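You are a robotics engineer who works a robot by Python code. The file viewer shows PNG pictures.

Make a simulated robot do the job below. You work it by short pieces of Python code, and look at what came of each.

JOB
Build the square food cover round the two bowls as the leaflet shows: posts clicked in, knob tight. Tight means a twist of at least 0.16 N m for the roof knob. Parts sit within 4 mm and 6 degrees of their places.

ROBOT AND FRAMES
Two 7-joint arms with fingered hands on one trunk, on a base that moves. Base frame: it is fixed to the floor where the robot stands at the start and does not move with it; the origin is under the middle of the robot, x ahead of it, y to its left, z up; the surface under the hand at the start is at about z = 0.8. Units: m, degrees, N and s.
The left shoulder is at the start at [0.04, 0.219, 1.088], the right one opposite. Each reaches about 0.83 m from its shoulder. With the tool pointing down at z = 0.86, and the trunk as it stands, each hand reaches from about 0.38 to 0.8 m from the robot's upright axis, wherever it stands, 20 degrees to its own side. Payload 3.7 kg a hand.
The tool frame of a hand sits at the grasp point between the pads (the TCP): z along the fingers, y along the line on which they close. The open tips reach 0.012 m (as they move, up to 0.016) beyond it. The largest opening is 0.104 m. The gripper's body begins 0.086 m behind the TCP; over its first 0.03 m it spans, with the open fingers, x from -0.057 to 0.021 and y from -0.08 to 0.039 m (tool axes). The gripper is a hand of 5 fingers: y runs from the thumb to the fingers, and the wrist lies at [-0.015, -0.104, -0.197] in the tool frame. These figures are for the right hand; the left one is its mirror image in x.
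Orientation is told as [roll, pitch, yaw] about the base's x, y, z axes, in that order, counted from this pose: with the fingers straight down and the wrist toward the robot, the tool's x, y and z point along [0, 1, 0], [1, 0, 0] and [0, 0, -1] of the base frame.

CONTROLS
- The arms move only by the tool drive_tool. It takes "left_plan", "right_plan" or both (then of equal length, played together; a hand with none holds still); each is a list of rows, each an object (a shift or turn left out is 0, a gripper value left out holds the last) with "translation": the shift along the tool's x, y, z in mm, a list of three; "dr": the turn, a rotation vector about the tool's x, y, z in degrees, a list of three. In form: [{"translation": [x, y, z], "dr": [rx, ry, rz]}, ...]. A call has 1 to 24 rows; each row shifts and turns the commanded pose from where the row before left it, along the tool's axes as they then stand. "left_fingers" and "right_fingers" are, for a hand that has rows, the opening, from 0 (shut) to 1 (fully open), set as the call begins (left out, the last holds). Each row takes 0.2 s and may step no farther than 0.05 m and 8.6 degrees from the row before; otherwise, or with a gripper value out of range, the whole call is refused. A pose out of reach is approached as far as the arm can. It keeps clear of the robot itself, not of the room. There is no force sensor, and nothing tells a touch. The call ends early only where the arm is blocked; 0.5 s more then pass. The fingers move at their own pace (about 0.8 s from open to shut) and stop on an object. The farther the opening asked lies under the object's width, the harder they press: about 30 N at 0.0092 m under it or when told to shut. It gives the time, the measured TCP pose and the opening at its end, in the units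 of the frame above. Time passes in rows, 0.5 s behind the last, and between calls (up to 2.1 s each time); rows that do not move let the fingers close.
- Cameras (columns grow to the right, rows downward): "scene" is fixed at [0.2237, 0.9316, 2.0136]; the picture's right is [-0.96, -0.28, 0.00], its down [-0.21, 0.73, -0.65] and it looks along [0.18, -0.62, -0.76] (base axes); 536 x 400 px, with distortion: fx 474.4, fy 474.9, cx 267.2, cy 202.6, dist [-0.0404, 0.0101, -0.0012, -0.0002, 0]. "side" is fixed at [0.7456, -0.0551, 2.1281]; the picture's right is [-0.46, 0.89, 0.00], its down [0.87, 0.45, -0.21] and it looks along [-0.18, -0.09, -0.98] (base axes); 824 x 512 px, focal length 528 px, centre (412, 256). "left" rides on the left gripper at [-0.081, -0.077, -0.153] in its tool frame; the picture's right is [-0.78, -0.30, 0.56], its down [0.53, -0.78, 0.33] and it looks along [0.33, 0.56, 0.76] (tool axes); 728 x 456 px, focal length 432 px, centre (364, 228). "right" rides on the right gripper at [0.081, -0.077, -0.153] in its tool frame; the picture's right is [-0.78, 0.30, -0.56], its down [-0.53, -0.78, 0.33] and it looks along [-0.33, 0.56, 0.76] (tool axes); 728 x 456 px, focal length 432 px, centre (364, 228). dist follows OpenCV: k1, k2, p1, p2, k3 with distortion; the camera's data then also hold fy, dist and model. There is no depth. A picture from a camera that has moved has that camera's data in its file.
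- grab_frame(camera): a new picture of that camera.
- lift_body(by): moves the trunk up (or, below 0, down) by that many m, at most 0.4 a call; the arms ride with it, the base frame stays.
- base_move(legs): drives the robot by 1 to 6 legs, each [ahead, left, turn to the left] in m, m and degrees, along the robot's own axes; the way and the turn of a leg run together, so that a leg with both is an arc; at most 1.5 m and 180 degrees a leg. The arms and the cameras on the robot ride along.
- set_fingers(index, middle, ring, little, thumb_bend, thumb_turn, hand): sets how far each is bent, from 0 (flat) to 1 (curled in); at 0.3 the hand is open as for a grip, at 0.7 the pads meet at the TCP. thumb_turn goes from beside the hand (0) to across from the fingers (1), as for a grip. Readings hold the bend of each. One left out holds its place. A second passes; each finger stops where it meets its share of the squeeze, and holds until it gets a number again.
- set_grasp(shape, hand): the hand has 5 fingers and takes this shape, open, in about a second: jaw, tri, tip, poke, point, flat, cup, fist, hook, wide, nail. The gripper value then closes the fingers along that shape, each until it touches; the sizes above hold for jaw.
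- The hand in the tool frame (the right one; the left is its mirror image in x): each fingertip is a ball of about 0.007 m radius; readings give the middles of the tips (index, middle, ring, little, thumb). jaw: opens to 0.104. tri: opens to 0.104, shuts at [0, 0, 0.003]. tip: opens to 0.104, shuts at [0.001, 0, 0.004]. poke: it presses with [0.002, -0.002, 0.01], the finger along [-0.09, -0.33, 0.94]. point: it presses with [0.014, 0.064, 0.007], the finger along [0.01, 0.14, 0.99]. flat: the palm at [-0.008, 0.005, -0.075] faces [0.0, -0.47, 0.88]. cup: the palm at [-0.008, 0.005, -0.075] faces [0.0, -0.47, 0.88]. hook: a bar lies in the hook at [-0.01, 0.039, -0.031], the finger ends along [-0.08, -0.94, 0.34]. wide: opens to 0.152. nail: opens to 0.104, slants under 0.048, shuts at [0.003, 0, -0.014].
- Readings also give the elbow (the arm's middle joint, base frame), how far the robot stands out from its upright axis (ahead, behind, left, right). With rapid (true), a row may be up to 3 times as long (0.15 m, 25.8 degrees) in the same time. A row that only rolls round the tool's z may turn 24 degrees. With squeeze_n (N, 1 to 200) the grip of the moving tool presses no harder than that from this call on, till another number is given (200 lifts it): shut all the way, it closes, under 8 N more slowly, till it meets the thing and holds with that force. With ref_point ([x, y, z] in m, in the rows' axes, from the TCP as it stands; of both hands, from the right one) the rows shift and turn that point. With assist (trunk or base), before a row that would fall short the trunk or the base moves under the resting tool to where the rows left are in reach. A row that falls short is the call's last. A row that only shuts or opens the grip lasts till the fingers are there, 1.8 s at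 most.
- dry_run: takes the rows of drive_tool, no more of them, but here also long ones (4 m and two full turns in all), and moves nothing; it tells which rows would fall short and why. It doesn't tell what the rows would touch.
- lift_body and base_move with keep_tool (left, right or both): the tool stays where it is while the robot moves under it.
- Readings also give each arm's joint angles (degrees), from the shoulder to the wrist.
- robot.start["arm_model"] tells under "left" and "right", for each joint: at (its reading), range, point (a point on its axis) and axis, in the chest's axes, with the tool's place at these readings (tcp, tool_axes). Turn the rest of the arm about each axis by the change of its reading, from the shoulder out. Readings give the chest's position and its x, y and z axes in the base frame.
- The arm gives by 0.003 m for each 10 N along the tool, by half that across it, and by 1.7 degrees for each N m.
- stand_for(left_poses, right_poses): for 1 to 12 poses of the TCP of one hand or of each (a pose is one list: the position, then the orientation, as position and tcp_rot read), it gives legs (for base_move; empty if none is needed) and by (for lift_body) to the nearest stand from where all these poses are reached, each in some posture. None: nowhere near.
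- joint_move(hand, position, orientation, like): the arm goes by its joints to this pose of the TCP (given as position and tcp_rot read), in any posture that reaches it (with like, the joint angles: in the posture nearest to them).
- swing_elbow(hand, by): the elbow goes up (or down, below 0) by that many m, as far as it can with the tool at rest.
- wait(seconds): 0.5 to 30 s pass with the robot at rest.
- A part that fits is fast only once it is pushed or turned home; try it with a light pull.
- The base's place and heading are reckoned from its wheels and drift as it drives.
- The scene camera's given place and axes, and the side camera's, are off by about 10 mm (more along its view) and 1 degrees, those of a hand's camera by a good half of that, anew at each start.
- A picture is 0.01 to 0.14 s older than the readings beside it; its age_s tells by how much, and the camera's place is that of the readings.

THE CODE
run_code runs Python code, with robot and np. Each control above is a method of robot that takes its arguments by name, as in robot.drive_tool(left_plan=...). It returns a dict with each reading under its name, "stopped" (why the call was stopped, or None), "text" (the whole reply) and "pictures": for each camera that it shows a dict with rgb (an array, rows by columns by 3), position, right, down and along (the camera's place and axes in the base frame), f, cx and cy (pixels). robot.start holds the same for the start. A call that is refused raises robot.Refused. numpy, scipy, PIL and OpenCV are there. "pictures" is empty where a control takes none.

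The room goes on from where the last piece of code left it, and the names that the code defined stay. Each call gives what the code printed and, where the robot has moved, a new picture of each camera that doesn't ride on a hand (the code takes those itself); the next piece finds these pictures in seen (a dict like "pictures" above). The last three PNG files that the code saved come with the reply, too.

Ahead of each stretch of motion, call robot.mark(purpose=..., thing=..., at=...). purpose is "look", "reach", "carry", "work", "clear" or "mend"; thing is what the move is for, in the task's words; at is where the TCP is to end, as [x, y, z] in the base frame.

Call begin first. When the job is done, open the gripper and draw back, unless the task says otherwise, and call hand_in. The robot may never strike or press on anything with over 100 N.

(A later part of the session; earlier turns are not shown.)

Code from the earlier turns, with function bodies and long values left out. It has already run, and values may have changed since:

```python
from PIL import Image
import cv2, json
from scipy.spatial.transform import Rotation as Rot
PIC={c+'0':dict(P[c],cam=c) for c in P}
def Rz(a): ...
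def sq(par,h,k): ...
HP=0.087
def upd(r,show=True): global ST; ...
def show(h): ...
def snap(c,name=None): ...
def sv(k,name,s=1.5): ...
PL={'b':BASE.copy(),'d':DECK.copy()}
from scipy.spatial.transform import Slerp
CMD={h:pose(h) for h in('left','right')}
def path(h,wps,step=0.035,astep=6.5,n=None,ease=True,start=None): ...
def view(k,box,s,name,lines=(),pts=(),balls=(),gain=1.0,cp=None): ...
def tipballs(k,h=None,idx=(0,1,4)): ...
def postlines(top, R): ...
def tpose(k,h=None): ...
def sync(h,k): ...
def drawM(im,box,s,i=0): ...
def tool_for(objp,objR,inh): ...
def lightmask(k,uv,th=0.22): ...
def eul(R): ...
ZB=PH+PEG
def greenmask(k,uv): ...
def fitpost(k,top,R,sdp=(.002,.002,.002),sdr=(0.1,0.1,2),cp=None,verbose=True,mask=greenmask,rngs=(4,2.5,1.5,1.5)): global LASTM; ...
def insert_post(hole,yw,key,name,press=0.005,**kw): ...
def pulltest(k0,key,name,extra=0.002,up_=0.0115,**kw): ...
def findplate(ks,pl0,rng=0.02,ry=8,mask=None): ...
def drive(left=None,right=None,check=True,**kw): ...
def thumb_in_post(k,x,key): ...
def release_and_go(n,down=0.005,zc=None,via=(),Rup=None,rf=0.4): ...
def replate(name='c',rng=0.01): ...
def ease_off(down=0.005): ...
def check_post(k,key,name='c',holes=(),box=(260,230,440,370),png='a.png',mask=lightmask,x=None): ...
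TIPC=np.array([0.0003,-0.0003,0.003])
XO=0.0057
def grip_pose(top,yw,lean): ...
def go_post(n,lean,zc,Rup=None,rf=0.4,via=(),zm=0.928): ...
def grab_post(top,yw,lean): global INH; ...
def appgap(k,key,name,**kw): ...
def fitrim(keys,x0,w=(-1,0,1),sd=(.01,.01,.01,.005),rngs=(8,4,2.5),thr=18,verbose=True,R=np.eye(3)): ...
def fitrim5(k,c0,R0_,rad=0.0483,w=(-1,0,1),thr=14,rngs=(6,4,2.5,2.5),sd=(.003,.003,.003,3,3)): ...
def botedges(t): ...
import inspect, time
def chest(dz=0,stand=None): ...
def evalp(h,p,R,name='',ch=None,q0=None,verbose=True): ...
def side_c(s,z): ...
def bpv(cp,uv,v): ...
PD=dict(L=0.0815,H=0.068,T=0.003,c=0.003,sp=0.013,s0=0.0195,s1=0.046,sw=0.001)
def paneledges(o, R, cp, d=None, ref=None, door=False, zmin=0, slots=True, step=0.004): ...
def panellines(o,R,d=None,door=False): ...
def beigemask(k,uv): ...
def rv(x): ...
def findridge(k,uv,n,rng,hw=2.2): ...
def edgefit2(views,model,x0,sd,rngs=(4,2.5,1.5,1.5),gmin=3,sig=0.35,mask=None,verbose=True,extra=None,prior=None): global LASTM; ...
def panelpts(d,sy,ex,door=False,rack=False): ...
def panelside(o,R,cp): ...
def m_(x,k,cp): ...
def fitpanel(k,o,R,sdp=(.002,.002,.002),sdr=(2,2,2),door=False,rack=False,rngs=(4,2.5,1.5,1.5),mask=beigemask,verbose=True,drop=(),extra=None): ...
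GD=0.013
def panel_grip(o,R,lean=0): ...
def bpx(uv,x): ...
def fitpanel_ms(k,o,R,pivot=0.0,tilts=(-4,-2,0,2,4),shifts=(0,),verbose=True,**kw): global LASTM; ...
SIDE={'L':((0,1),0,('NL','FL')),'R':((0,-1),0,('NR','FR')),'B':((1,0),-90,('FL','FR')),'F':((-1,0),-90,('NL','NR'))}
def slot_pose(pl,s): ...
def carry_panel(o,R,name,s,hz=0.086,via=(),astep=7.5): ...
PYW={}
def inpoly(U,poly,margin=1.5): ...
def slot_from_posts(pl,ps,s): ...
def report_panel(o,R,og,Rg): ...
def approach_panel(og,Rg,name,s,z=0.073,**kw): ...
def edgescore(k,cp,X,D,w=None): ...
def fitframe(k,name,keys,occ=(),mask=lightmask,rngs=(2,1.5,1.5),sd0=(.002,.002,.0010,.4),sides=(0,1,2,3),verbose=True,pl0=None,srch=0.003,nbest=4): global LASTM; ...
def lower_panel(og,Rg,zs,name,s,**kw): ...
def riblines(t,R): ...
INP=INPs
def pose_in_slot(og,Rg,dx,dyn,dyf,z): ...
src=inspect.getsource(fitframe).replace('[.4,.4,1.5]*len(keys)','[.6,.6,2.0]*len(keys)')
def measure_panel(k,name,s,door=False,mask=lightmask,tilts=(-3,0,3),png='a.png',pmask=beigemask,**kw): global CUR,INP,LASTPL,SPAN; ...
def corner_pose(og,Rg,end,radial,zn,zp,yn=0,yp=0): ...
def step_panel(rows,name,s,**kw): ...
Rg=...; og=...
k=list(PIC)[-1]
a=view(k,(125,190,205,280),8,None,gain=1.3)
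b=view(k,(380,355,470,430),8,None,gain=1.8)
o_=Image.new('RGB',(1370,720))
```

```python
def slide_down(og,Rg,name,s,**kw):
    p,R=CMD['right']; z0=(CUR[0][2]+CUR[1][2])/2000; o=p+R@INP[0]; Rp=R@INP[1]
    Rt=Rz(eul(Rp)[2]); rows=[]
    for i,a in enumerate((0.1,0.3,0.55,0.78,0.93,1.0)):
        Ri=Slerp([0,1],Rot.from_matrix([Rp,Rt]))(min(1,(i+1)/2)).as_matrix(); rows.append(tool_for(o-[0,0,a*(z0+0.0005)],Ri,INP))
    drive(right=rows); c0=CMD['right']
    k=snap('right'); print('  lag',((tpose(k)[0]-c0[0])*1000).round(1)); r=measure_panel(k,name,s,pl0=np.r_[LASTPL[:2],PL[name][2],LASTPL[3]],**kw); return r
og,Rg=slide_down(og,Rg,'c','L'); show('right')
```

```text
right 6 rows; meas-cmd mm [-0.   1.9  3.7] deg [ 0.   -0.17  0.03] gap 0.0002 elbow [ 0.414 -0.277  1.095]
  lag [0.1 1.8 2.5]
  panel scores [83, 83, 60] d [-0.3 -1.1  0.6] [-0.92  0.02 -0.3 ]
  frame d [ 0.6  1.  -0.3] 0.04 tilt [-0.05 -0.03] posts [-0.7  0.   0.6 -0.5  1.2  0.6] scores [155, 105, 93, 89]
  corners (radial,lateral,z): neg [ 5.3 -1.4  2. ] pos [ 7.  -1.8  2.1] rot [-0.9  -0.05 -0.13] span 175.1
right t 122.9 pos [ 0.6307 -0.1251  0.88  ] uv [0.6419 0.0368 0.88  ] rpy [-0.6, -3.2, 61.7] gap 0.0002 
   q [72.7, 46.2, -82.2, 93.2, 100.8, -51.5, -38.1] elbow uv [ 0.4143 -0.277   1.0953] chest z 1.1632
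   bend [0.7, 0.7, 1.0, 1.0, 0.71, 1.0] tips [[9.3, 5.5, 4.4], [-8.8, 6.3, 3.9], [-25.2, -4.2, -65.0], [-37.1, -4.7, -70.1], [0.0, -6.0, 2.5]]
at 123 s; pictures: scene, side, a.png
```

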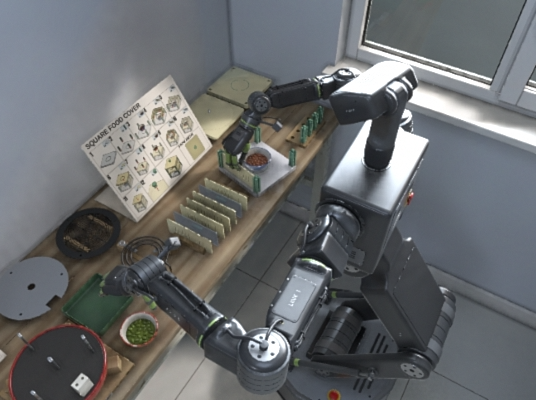

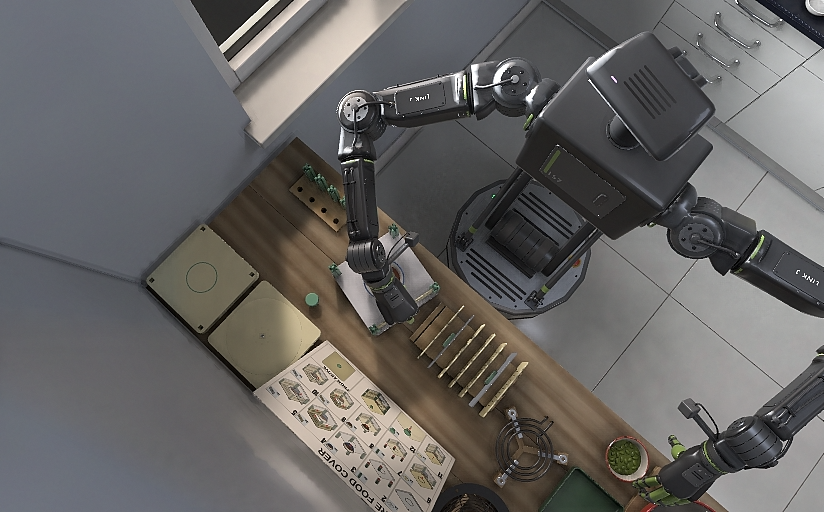

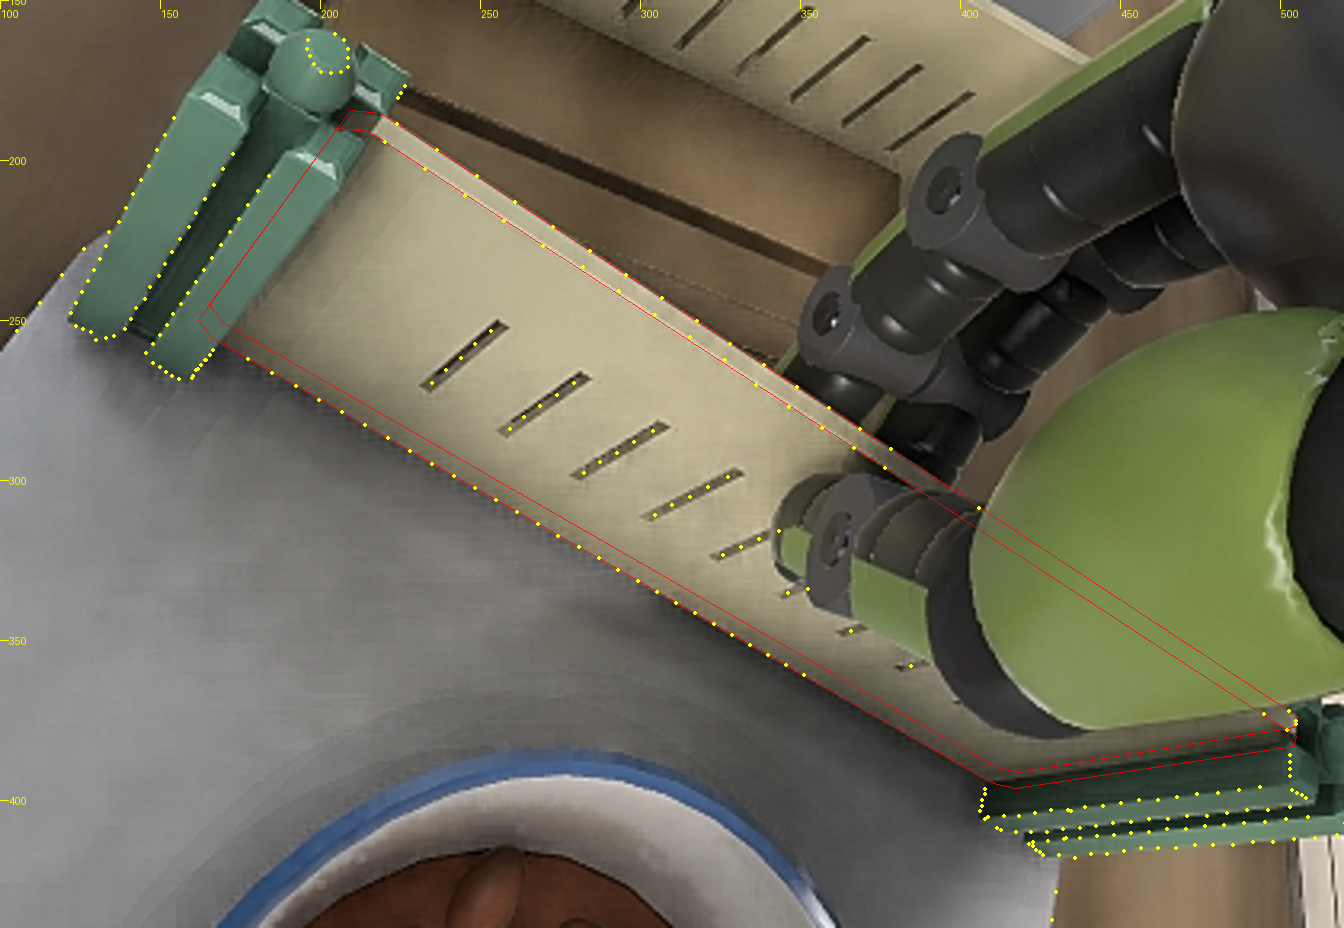

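```python
print(XO,TIPC)
PL['c']=np.r_[LASTPL[:2]*0.5+0.5*np.array([0.5895,-0.2040]),0.820,LASTPL[3]]; print(PL['c'])
def release_panel(rf=0.22,dz=0.002):
    p,R=CMD['right']; robot.mark(purpose='clear',thing='panel',at=list(p+[0,0,0.04]))
    drive(right=[(p-[0,0,dz],R)]*1); 
p,R=CMD['right']; robot.mark(purpose='clear',thing='panel',at=list(p+[0,0,0.04]))
drive(right=[(p-[0,0,0.002],R)]*2,rf=0.25)
k=snap('right'); og,Rg=measure_panel(k,'c','L',pl0=np.r_[LASTPL[:2],0.82,LASTPL[3]]); show('right')
```

```text
0.0057 [ 0.0003 -0.0003  0.003 ]
[  0.5895  -0.2033   0.82   -28.5469]
right 2 rows; meas-cmd mm [-0.  -1.6 -2.4] deg [-0.07 -0.05 -0.1 ] gap 0.0209 elbow [ 0.412 -0.28   1.094]
  panel scores [81, 61, 60] d [0.1 0.8 4.3] [ 1.17 -0.27 -0.08]
  frame d [-0.6 -0.3  0.2] -0.13 tilt [-0.04 -0.06] posts [-0.5  0.   0.9 -0.2  0.9  0.5] scores [136, 92, 85, 71]
  corners (radial,lateral,z): neg [ 5.4 -1.3  2.4] pos [ 6.7 -1.6  3. ] rot [ 0.11 -0.2  -0.11] span 174.9
right t 123.8 pos [ 0.6308 -0.1267  0.8745] uv [0.6424 0.0353 0.8745] rpy [-0.6, -3.1, 61.7] gap 0.0209 
   q [72.3, 46.2, -82.3, 93.2, 100.7, -51.3, -38.3] elbow uv [ 0.4115 -0.2804  1.0935] chest z 1.1626
   bend [0.61, 0.61, 1.0, 1.0, 0.62, 1.0] tips [[9.5, 18.8, 4.3], [-8.2, 18.5, 4.1], [-25.3, -4.6, -61.7], [-36.4, -6.1, -68.1], [0.2, -18.9, 2.6]]
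at 124 s; pictures: scene, side, a.png
```

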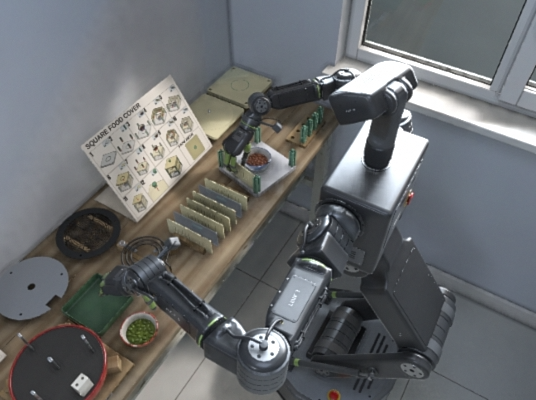

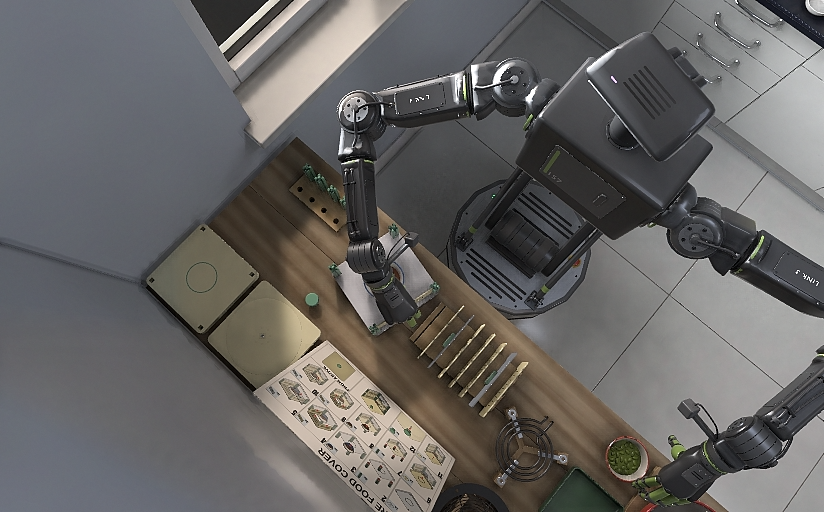

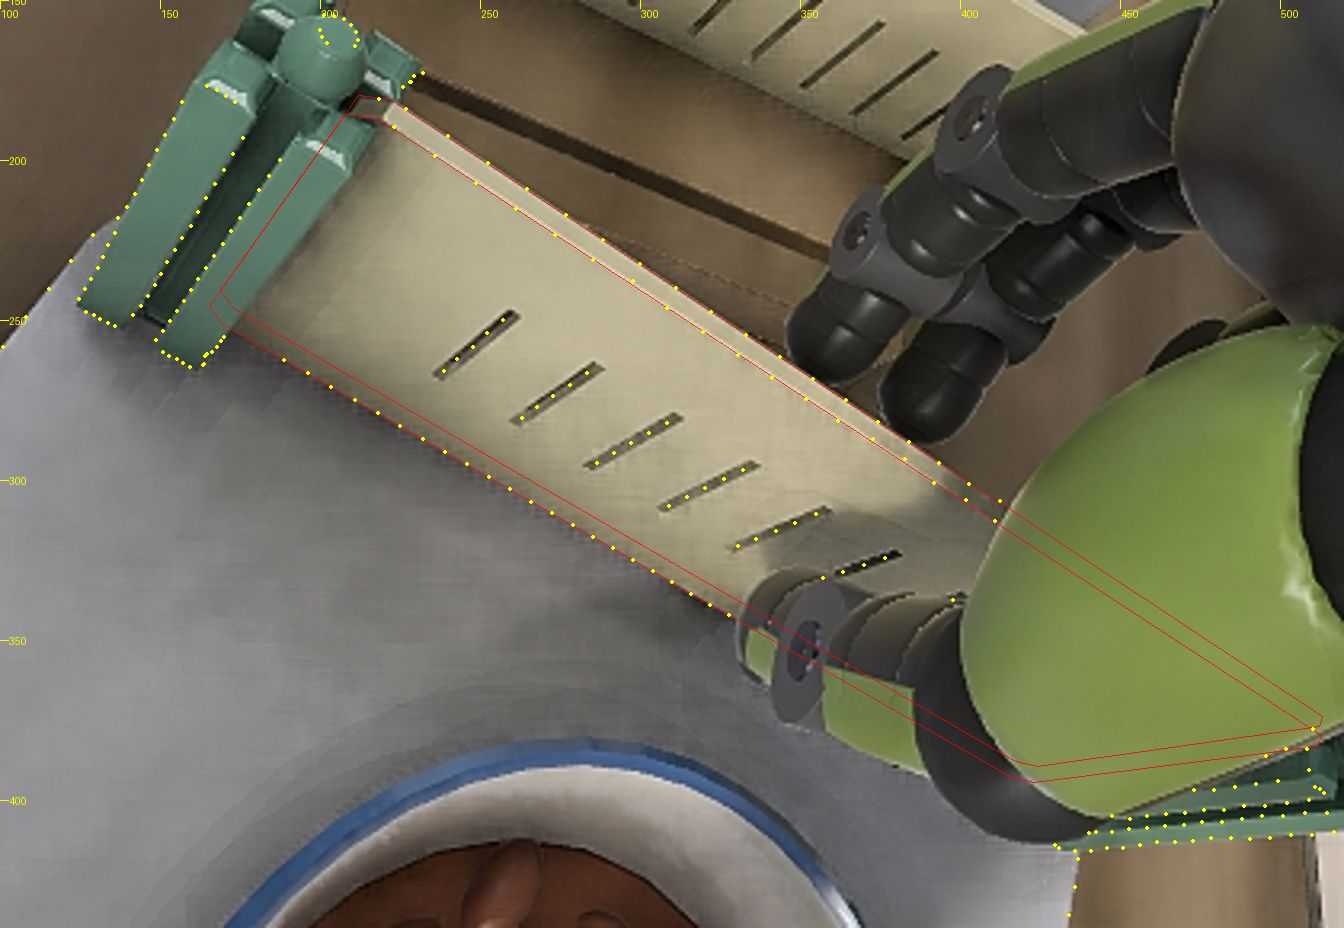

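```python
PD0=dict(PD); kseat=k
keysL=[kk for kk in list(PIC)[-9:] if kk.startswith('right')]; print(keysL)
for n in ('L','H','c','sp','s0','s1'): PD[n]=PD0[n]*1.011
INPs=INP; C0=CMD['right']; LP=LASTPL.copy()
for kk in keysL[-5:]:
    INP=(INPs[0]+[0,0.0008,0.002+(0.0043 if kk!=kseat else 0)],INPs[1]); print(kk)
    measure_panel(kk,'c','L',pl0=np.r_[LP[:2],0.82,LP[3]],png=None,tilts=(-2,0,2))
    print('  grip pt',((INP[0]+INP[1]@[0,0,PD['H']-GD])*1000).round(1),'tips mid y',np.round(500*(np.mean(np.array(PIC[kk]['st']['right_fingertips'])[:2,1])+PIC[kk]['st']['right_fingertips'][4][1]),1))
CMD['right']=C0
```

```text
['right87', 'right88', 'right89', 'right90', 'right91', 'right92', 'right93', 'right94', 'right95']
right91
  panel scores [116, 116, 116] d [ 0.5  0.4 -0.7] [0.04 0.92 0.76]
  frame d [-0.3 -1.8  0.2] 0.12 tilt [-0.09  0.01] posts [-0.5 -0.1 -0.7 -0.1  0.3 -0.1] scores [244, 151, 118, 163]
  corners (radial,lateral,z): neg [ 4.9  0.6 70.5] pos [ 5.  -0.5 78.5] rot [-1.04 -2.77 -0.39] span 174.2
  grip pt [-1.7  0.3  3.7] tips mid y -0.5
right92
  panel scores [119, 119, 119] d [ 0.8  0.1 -0.9] [-0.24  0.48  0.43]
  frame d [-0.2 -1.   0.4] -0.02 tilt [-0.16 -0.04] posts [-0.6 -0.1 -0.6 -0.2  0.4 -0.4] scores [248, 156, 118, 117]
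  corners (radial,lateral,z): neg [ 5.6  0.5 60.6] pos [ 4.5 -0.1 70.9] rot [-0.34 -3.59 -0.2 ] span 174.4
  grip pt [-1.6  0.2  3.9] tips mid y -0.6
right93
  panel scores [121, 121, 121] d [ 1.  -0.  -0.9] [-0.27  0.25  0.37]
  frame d [ 0.  -0.8 -0.9] 0.09 tilt [-0.2   0.03] posts [-0.6  0.1 -1.6 -0.1  1.8  0.2] scores [221, 114, 85, 62]
  corners (radial,lateral,z): neg [ 6.2  0.1 57.5] pos [ 5.   0.2 57.4] rot [-0.09  0.04  0.05] span 175.8
  grip pt [-1.6  0.1  3.8] tips mid y -0.7
right94
  panel scores [83, 83, 61] d [ 0.7 -1.1 -0.3] [-1.19  0.3   0.08]
  frame d [ 0.6  0.3 -0.4] 0.13 tilt [-0.08 -0.04] posts [-1.2 -0.   1.  -0.5  1.3  0.6] scores [158, 110, 95, 64]
  corners (radial,lateral,z): neg [ 5.4 -1.2 -0.2] pos [ 5.3 -0.9 -0.1] rot [-0.92 -0.02  0.1 ] span 175.3
  grip pt [-1.4 -0.   3.2] tips mid y -0.1
right95
  panel scores [80, 80, 80] d [ 0.9 -0.1  0. ] [ 0.04 -0.1  -0.06]
  frame d [-0.  -0.   0.2] -0.01 tilt [-0.05 -0.06] posts [-0.5  0.   0.9 -0.3  0.9  0.5] scores [140, 92, 84, 85]
  corners (radial,lateral,z): neg [ 5.4 -0.3  0.4] pos [ 4.9 -0.8  1.3] rot [ 0.16 -0.3  -0.17] span 174.9
  grip pt [-1.1 -0.2 -1.4] tips mid y -0.1
at 124 s; pictures: none, as the robot has not moved
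```

```python
pc=PL['c']; yw=pc[3]+90; top=sq(pc,HP,'NL')+[0,0,ZB]
tg,Rg_=grip_pose(top,yw,0); robot.mark(purpose='mend',thing='post',at=list(tg))
p,R=CMD['right']
drive(right=path('right',[(p+[0,0,0.022],R),(np.r_[0.85*p[:2]+0.15*tg[:2],0.913],R),(tg+[0,0,0.042],Rg_)],step=0.03),rf=0.4)
upd(robot.set_grasp(shape='tip',hand='right'))
k=snap('right'); show('right')
t_,R_,cv=fitpost(k,top,Rz(yw),sdp=(.002,.002,.001),sdr=(.4,.4,2)); print((t_-top)*1000,eul(R_))
box=(200,170,480,420); im=view(k,box,4.5,None,lines=postlines(t_,R_),balls=tipballs(k,idx=(0,4)),gain=1.3); drawM(im,box,4.5).save('a.png')
```

```text
right 5 rows; meas-cmd mm [ 0.2  0.6 -0.9] deg [-0.15 -0.49 -0.25] gap 0.041 elbow [ 0.4   -0.302  1.122]
right t 126.2 pos [ 0.5606 -0.0876  0.9172] uv [0.5647 0.0556 0.9172] rpy [-0.4, -0.2, 61.3] gap 0.1003 
   q [77.6, 51.6, -84.4, 113.9, 90.9, -53.1, -16.6] elbow uv [ 0.4    -0.3022  1.1221] chest z 1.164
   bend [0.32, 0.9, 0.95, 0.96, 0.3, 0.97] tips [[1.1, 54.4, 2.7], [-9.8, -3.1, -43.1], [-25.6, -7.1, -55.2], [-35.8, -8.3, -62.2], [0.5, -58.9, 1.7]]
  post scores [131] [0.0003 0.0001 0.0005 0.0701 0.1087 0.2215]
[ 1.3271  0.0218 -1.0477] [ 0.28  0.38 62.54]
at 126 s; pictures: scene, side, a.png
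```

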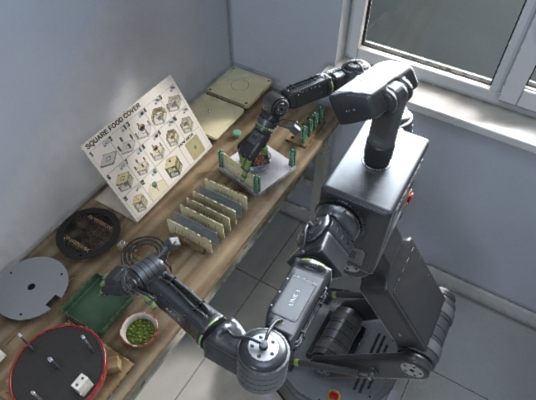

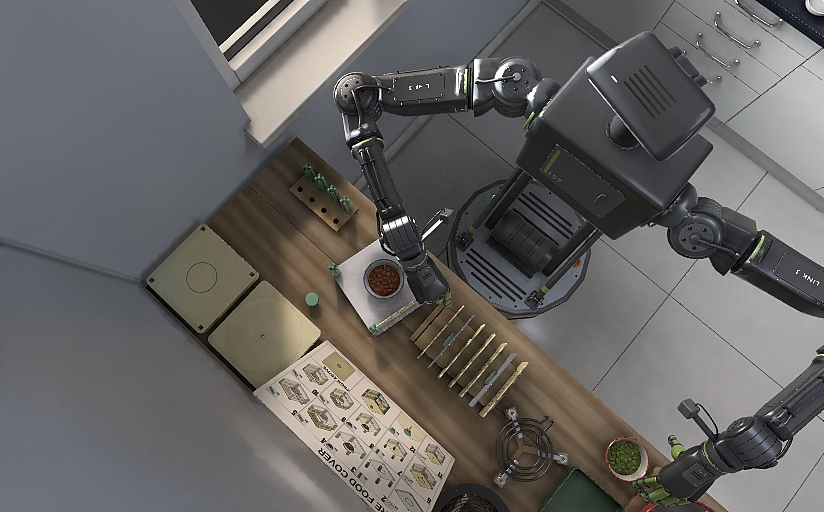

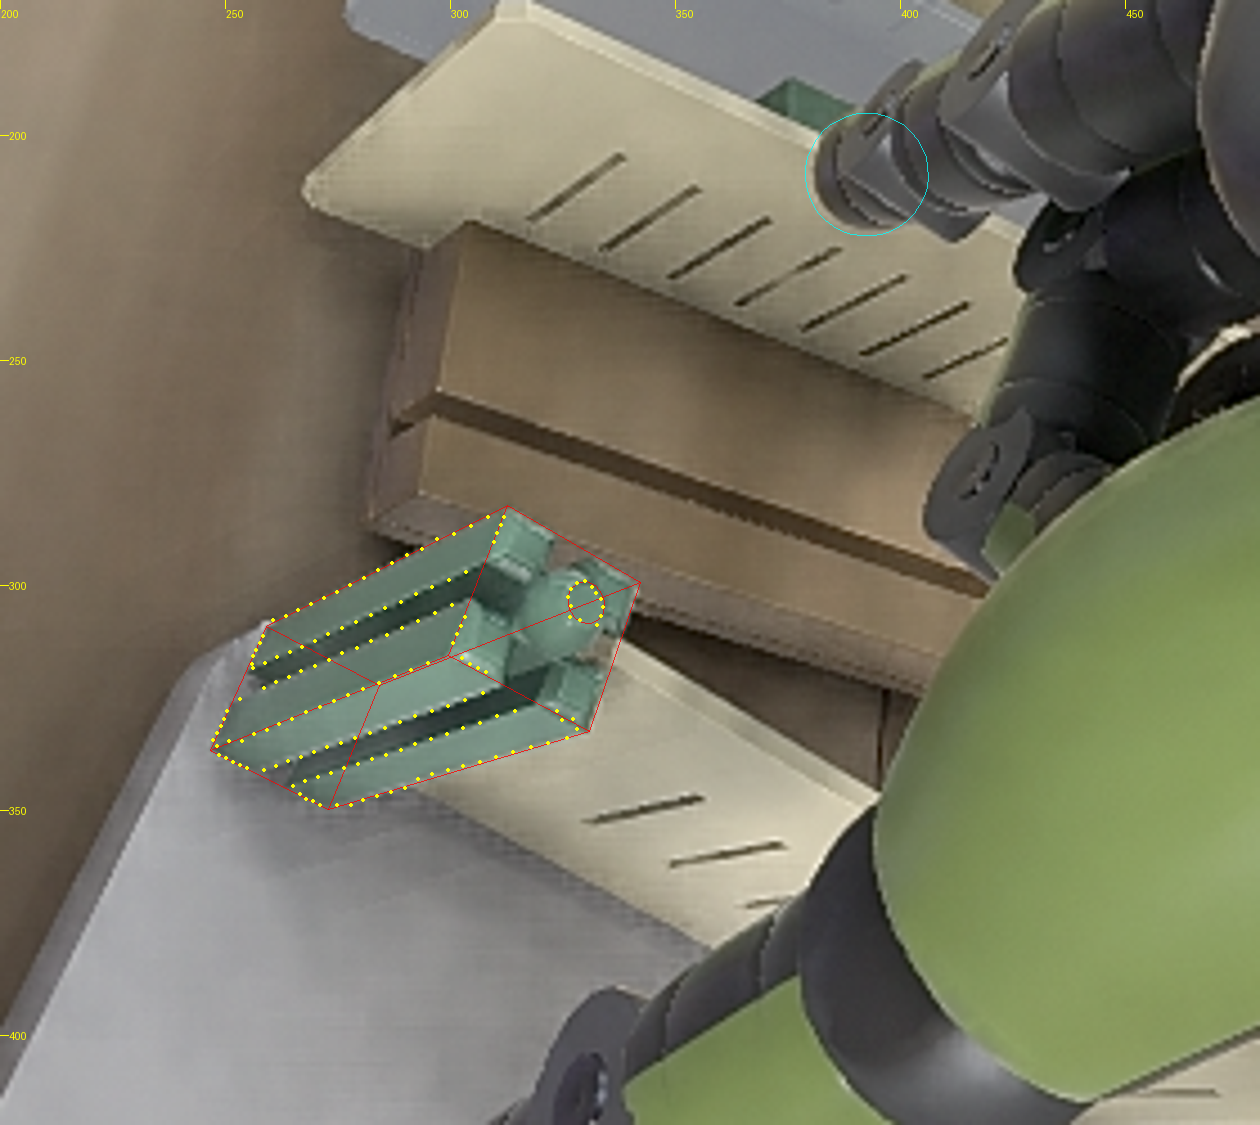

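```python
sync('right',k)
top3,R3=grab_post(t_,eul(R_)[2],0); k0=list(PIC)[-1]; show('right')
```

```text
right 5 rows; meas-cmd mm [-0.6  1.   0.6] deg [-0.09 -0.18  0.26] gap 0.0306 elbow [ 0.401 -0.3    1.107]
  post scores [114] [0.0002 0.0001 0.0003 0.0676 0.0977 0.2513]
  grip error [-0.3 -0.1 -0.4] [-0.01  0.18 62.18]
right 2 rows; meas-cmd mm [-0.7  0.6  0.2] deg [-0.01 -0.01  0.05] gap 0.0151 elbow [ 0.401 -0.3    1.107]
  post scores [101, 110, 110, 102, 107] [0.0003 0.0001 0.0004 0.0702 0.1221 0.2446]
  held: post in tool [  6.2   2.4 -20.1] [ 0.07  2.39 64.05]
  tip in post [ 12.4  -6.1 -22.3]
  tip in post [-15.1  -6.7 -23.9]
right t 129.2 pos [ 0.5609 -0.087   0.8762] uv [0.5648 0.0562 0.8762] rpy [-0.2, 0.0, 62.8] gap 0.0151 
   q [74.7, 50.5, -87.9, 111.3, 89.4, -49.0, -20.5] elbow uv [ 0.4007 -0.3002  1.1073] chest z 1.1618
   bend [0.65, 0.97, 0.99, 1.0, 0.65, 1.0] tips [[0.4, 14.0, 2.7], [-8.6, -3.1, -53.6], [-24.8, -6.6, -62.3], [-36.5, -7.8, -68.4], [-0.8, -13.5, 3.2]]
at 129 s; pictures: scene, side, c.png
```

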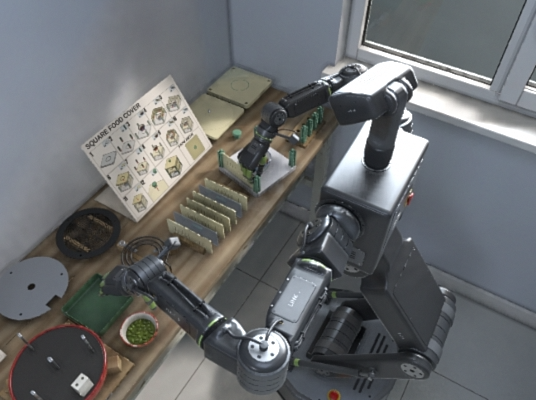

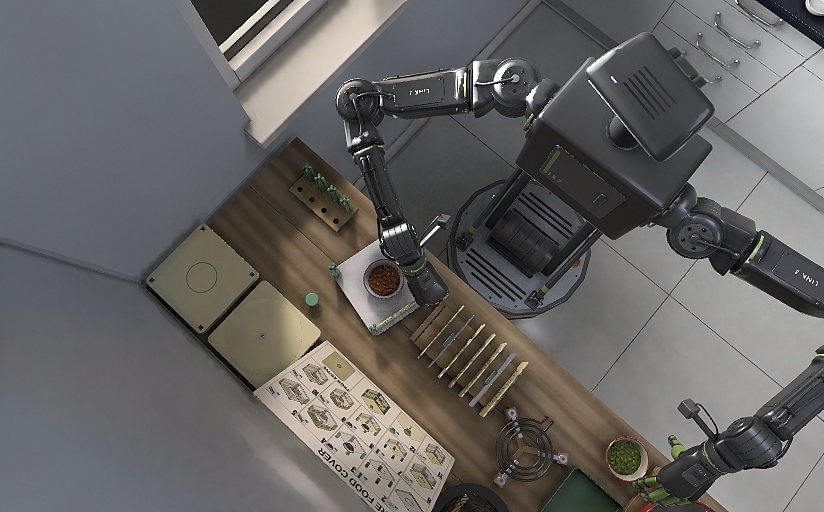

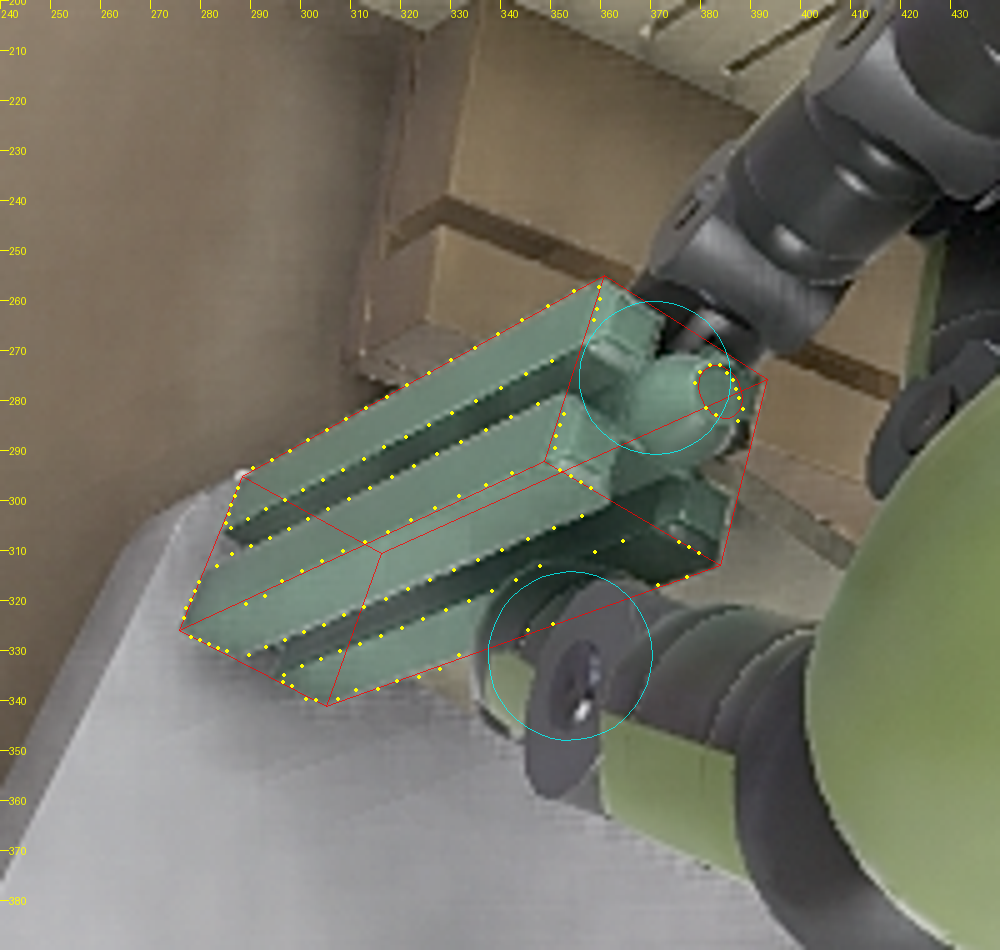

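```python
for kk in (list(PIC)[-2],k0):
    pl,ps=fitframe(kk,'c',('NL',),srch=0.002); t,Rp=ps[0]; p,R=tpose(kk); print('   post at tip level in tool',(R.T@(t+Rp@[0,0,-0.023]-p)*1000).round(1))
    print(appgap(kk,'NL','c',holes=()))
a=view(list(PIC)[-2],(260,240,420,380),4.5,None);b=view(k0,(260,240,420,380),4.5,None); o=Image.new('RGB',(1450,630)); o.paste(a,(0,0)); o.paste(b,(730,0)); o.save('b.png')
```

```text
frame d [ 0.9 -0.  -0.7] -0.19 tilt [-0.05 -0.01] posts [-0.2  0.1  0.9] scores [130, 88, 40, 38]
   post at tip level in tool [ 6.3 -0.6  3.4]
(1.08, 0.17, 821.1, array([-1.23,  1.01,  0.63]), array([ 0.6, -0.3]))
  frame d [ 0.  -0.3  0.8] -0.48 tilt [-0.06 -0.01] posts [-1.9 -0.2  2.6] scores [117, 47, 37, 35]
   post at tip level in tool [6.7 0.8 2. ]
(0.58, -0.57, 819.9, array([-2.36,  0.03,  2.45]), array([1.1, 0.6]))
at 129 s; pictures: b.png
```

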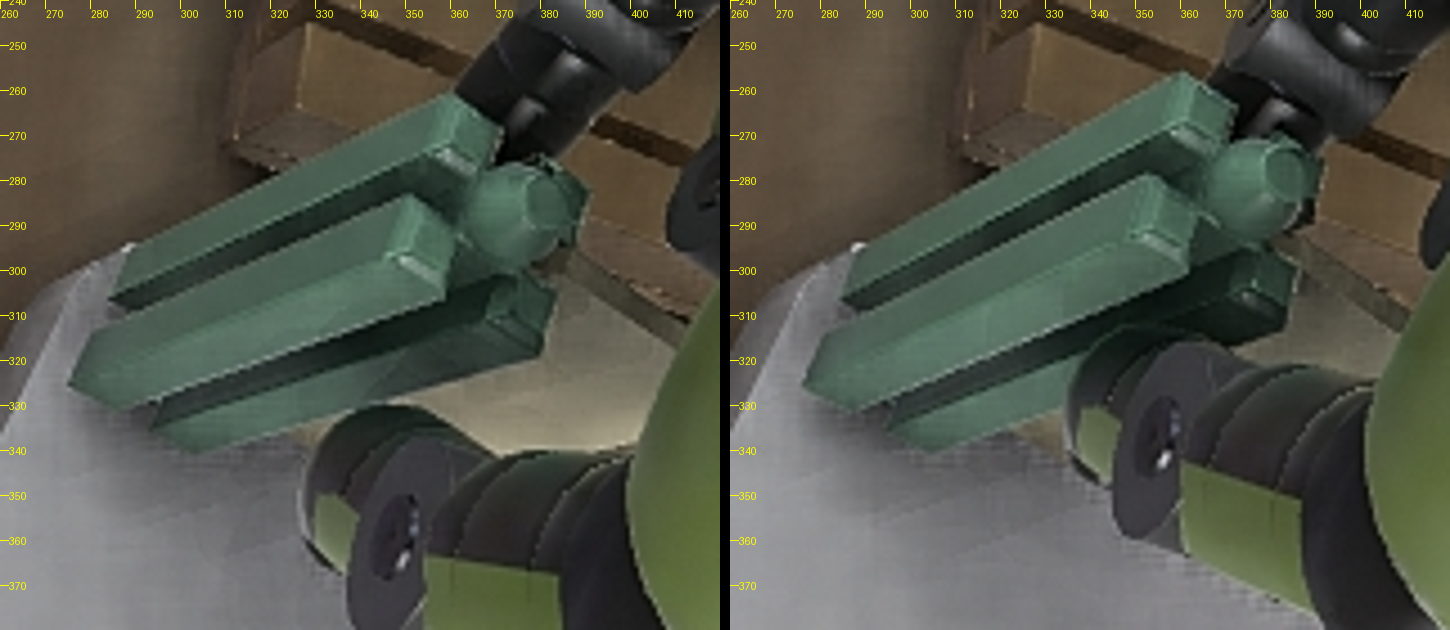

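```python
p,R=CMD['right']; robot.mark(purpose='mend',thing='post',at=list(p))
sh=R@[0,-0.0018,0]
drive(right=[(p+sh*0.7-[0,0,0.0005],R),(p+sh-[0,0,0.0025],R),(p+sh-[0,0,0.0055],R),(p+sh-[0,0,0.008],R)]); c0=CMD['right']
k1=snap('right'); print('lag',(tpose(k1)[0]-c0[0])*1000, appgap(k1,'NL','c',holes=()))
pl,ps=fitframe(k1,'c',('NL',),srch=0.002)
view(k1,(260,240,420,380),6,'a.png')
```

```text
right 4 rows; meas-cmd mm [ 0.5 -0.1  4.3] deg [ 0.16 -0.3  -0.13] gap 0.0158 elbow [ 0.399 -0.299  1.102]
lag [-0.6983  0.9089  5.0256] (1.36, 0.31, 818.2, array([-1.15,  0.28,  2.64]), array([-1.1, -0.5]))
  frame d [-0.6  0.1 -1.4] -0.35 tilt [-0.12  0.01] posts [-1.1  0.3  3. ] scores [127, 97, 41, 32]
at 130 s; pictures: scene, side, a.png
```

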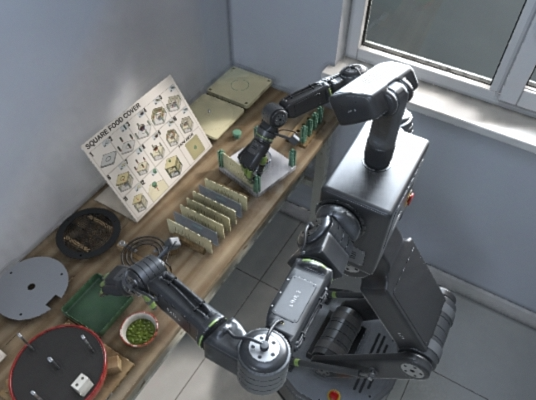

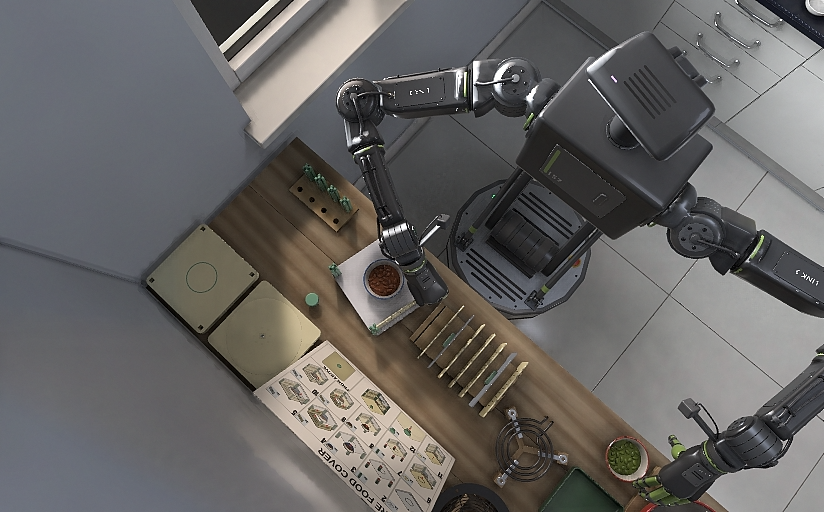

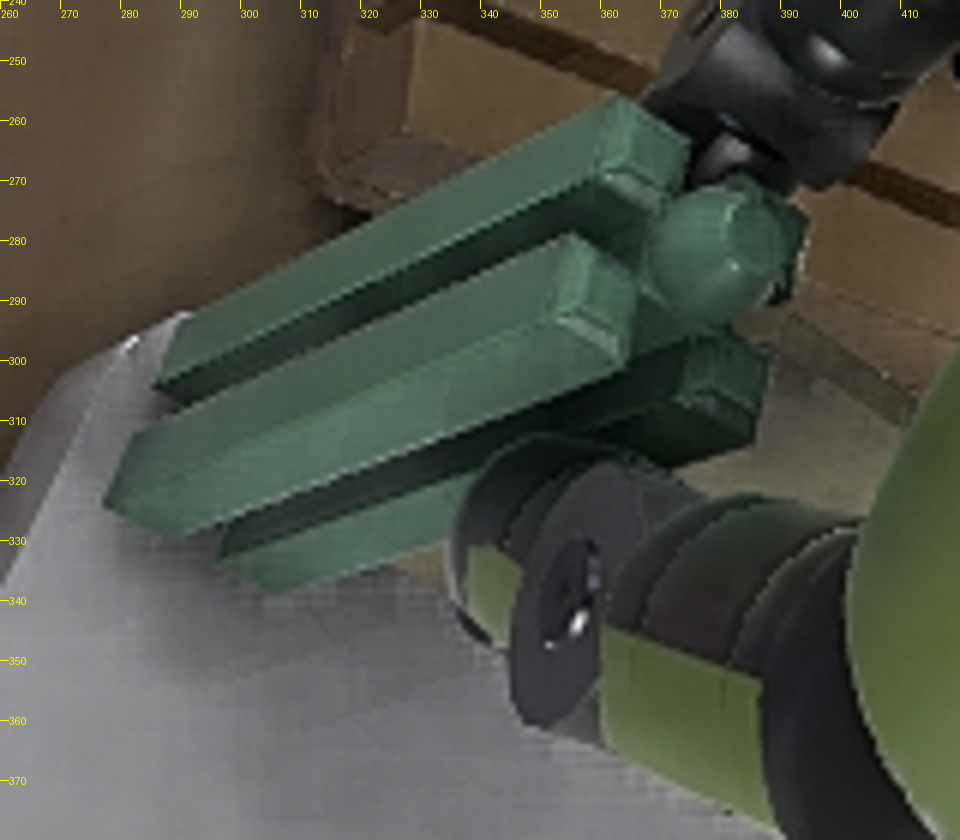

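```python
k2=pulltest(k1,'NL','c',extra=0.002,up_=0.013,holes=())
for kk in (k1,k2):
    pl,ps=fitframe(kk,'c',('NL',),srch=0.002); p,R=tpose(kk); print('  post top in tool',(R.T@(ps[0][0]-p)*1000).round(1))
```

```text
right 5 rows; meas-cmd mm [-0.5 -0.4 -3.1] deg [-0.06  0.15 -0.13] gap 0.0154 elbow [ 0.398 -0.298  1.109]
  hand rose mm [ 0.  -2.   3.5] lag [-0.7 -1.1 -2.5]
  apparent gap, side, post z, plate shift: before (1.36, 0.31, 818.2, array([-1.15,  0.28,  2.64]), array([-1.1, -0.5])) after (2.94, 0.89, 820.6, array([-0.17,  0.46,  2.58]), array([-0.4, -2. ]))
  frame d [-0.6  0.1 -1.4] -0.35 tilt [-0.12  0.01] posts [-1.1  0.3  3. ] scores [127, 97, 41, 32]
  post top in tool [  5.9   1.8 -21.6]
  frame d [-0.2 -0.8  0.4] -0.18 tilt [0.01 0.02] posts [-0.3  0.5  2.9] scores [129, 88, 60, 42]
  post top in tool [  6.1   1.2 -20.2]
at 132 s; pictures: scene, side, b.png
```

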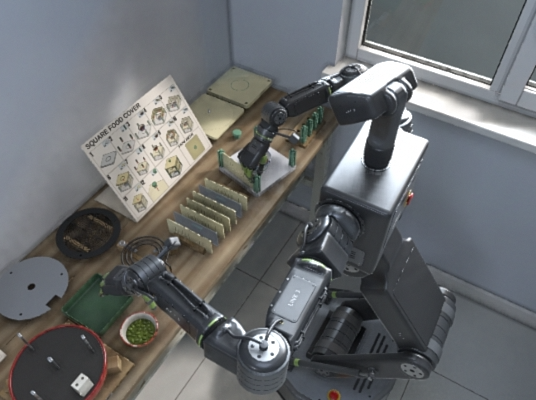

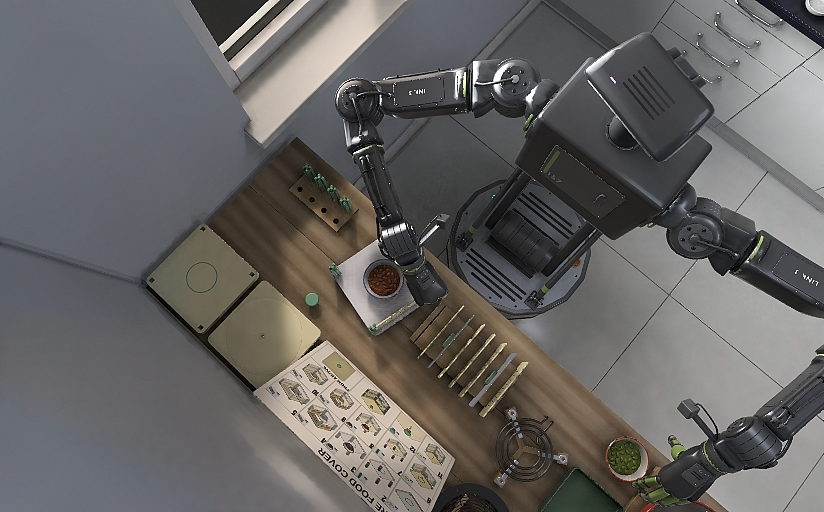

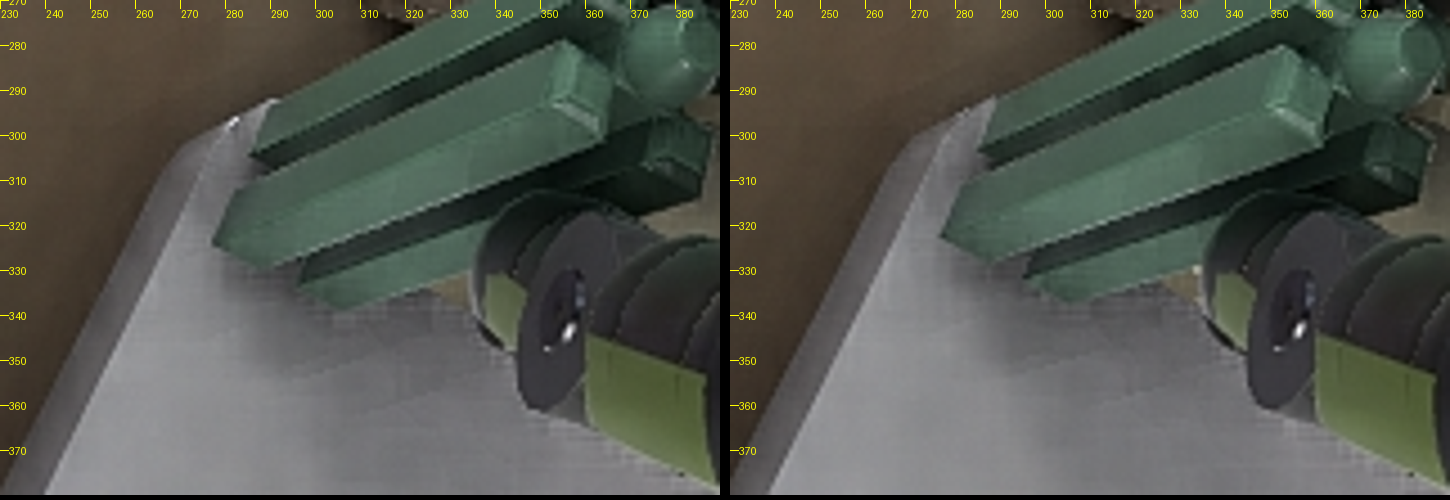

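```python
for kk in ['right58','right59','right60','right61','right62','right63']:
    if kk in PIC: print(kk,PIC[kk]['st']['clock'],tpose(kk)[0],PIC[kk]['st']['right_finger_gap'])
a=view('right60',(230,250,390,380),4.5,None);b=view('right61',(230,250,390,380),4.5,None); o=Image.new('RGB',(1450,590)); o.paste(a,(0,0)); o.paste(b,(730,0)); o.save('a.png')
def flow(ka,kb,box):
    x0,y0,x1,y1=box; A=cv2.cvtColor(PIC[ka]['rgb'],cv2.COLOR_RGB2GRAY).astype(np.float32); B=cv2.cvtColor(PIC[kb]['rgb'],cv2.COLOR_RGB2GRAY).astype(np.float32)
    W=np.eye(2,3,dtype=np.float32); W[:,2]=[x0,y0]
    cc,W=cv2.findTransformECC(A[y0:y1,x0:x1],B,W,cv2.MOTION_TRANSLATION,(3,100,1e-5),None,3); return (W[:,2]-[x0,y0]).round(2),round(cc,3)
for n,b in dict(postbot=(272,312,300,336),postmid=(320,275,350,305),platecorner=(258,292,284,312),plateedge=(225,340,260,380),rack=(305,235,335,268),bowl=(230,415,330,455)).items():
    try: print(n,flow(k1,k2,b))
    except Exception as e: print(n,'x')
sv(k2,'b.png',1.8)
```

```text
right58 77.1 [ 0.5562 -0.0927  0.8994] 0.0128
right59 78.3 [ 0.5515 -0.092   0.8877] 0.0131
right60 79.7 [ 0.5511 -0.0921  0.8749] 0.0121
right61 80.9 [ 0.5509 -0.0931  0.8795] 0.012
right63 86.4 [ 0.6161 -0.4132  0.9155] 0.1498
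postbot (array([-0.37, -1.59]), 0.986)
postmid (array([-0.94,  0.18]), 0.987)
platecorner (array([-0.72, -0.63]), 0.976)
plateedge (array([-0.11, -2.37]), 0.998)
rack (array([-1.19, -0.37]), 0.947)
bowl (array([ 3.65, -1.55]), 0.989)
at 132 s; pictures: a.png, b.png
```

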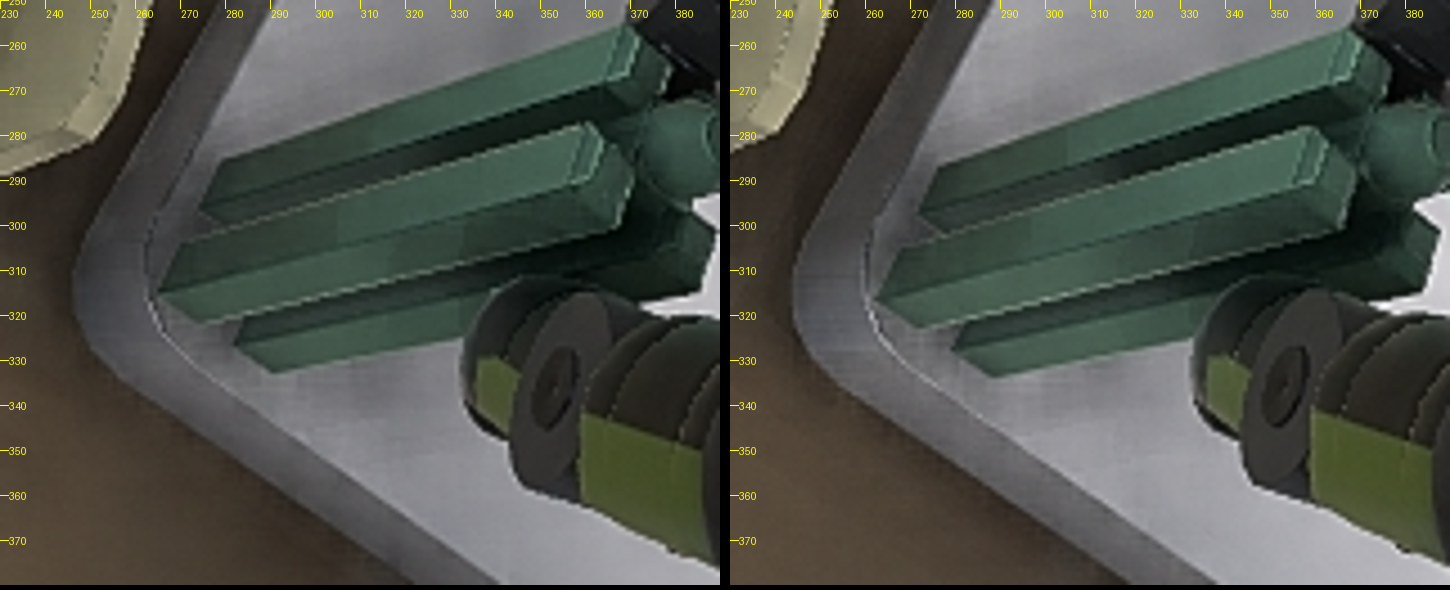

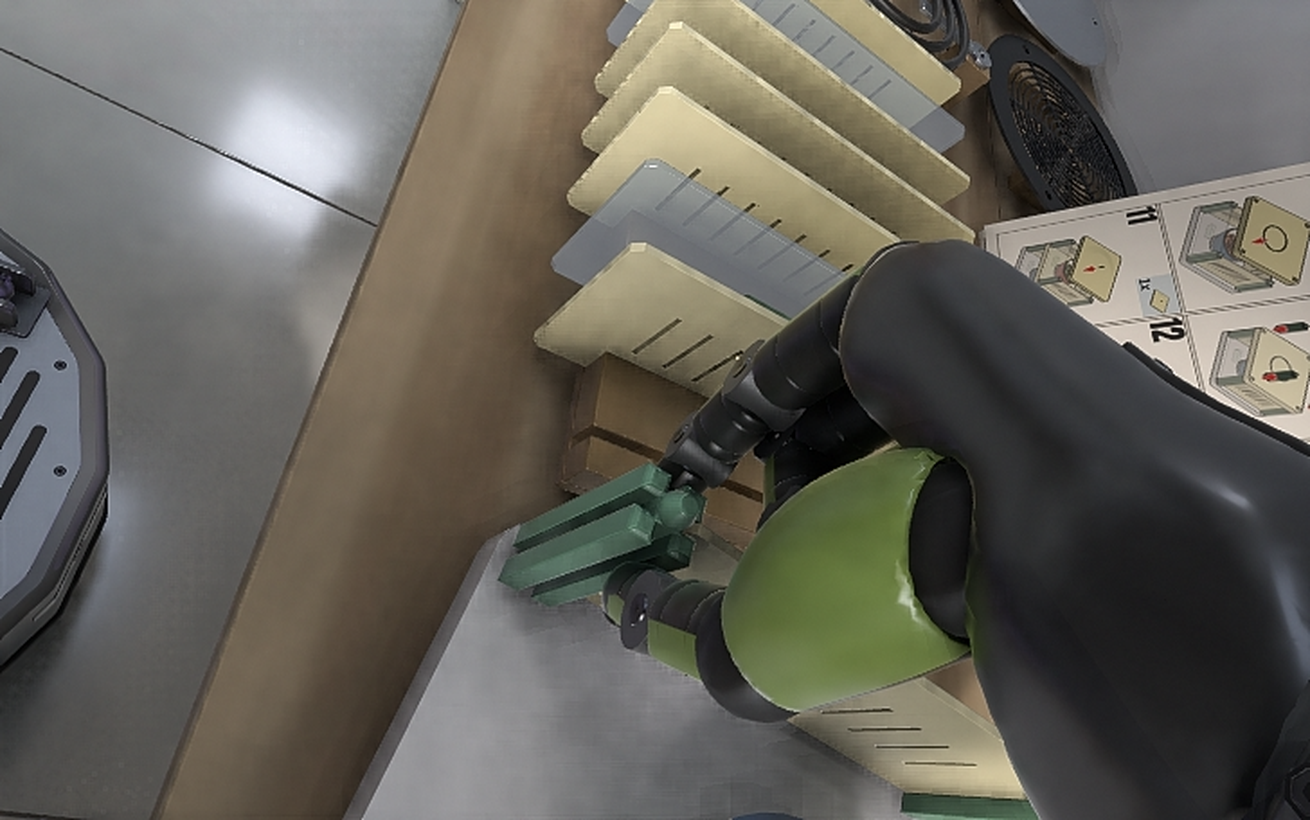

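```python
p,R=CMD['right']
drive(right=[(p+[0,0,0.002],R),(p+[0,0,0.003],R)]); c1=CMD['right']
k3=snap('right'); print('rose',(tpose(k3)[0]-tpose(k2)[0])*1000,'lag',(tpose(k3)[0]-c1[0])*1000,appgap(k3,'NL','c',holes=()))
for n,b in dict(postbot=(272,312,300,336),postmid=(320,275,350,305),platecorner=(258,292,284,312),rack=(305,235,335,268)).items():
    print(n,flow(k2,k3,b))
a=view(k2,(230,250,390,380),4.5,None);b=view(k3,(230,250,390,380),4.5,None); o=Image.new('RGB',(1450,590)); o.paste(a,(0,0)); o.paste(b,(730,0)); o.save('a.png')
```

```text
right 2 rows; meas-cmd mm [-0.  -0.7 -2.9] deg [-0.06  0.15 -0.13] gap 0.0136 elbow [ 0.395 -0.3    1.109]
rose [ 0.9474 -0.5115  2.0412] lag [ 0.2682 -1.5855 -3.448 ] (-0.55, -0.8, 821.6, array([-0.01,  1.  ,  2.47]), array([2. , 0.1]))
postbot (array([-0.49, -0.5 ]), 0.989)
postmid (array([-0.99,  0.99]), 0.989)
platecorner (array([-1.27, -0.41]), 0.987)
rack (array([-2.92,  0.71]), 0.946)
at 133 s; pictures: scene, side, a.png
```

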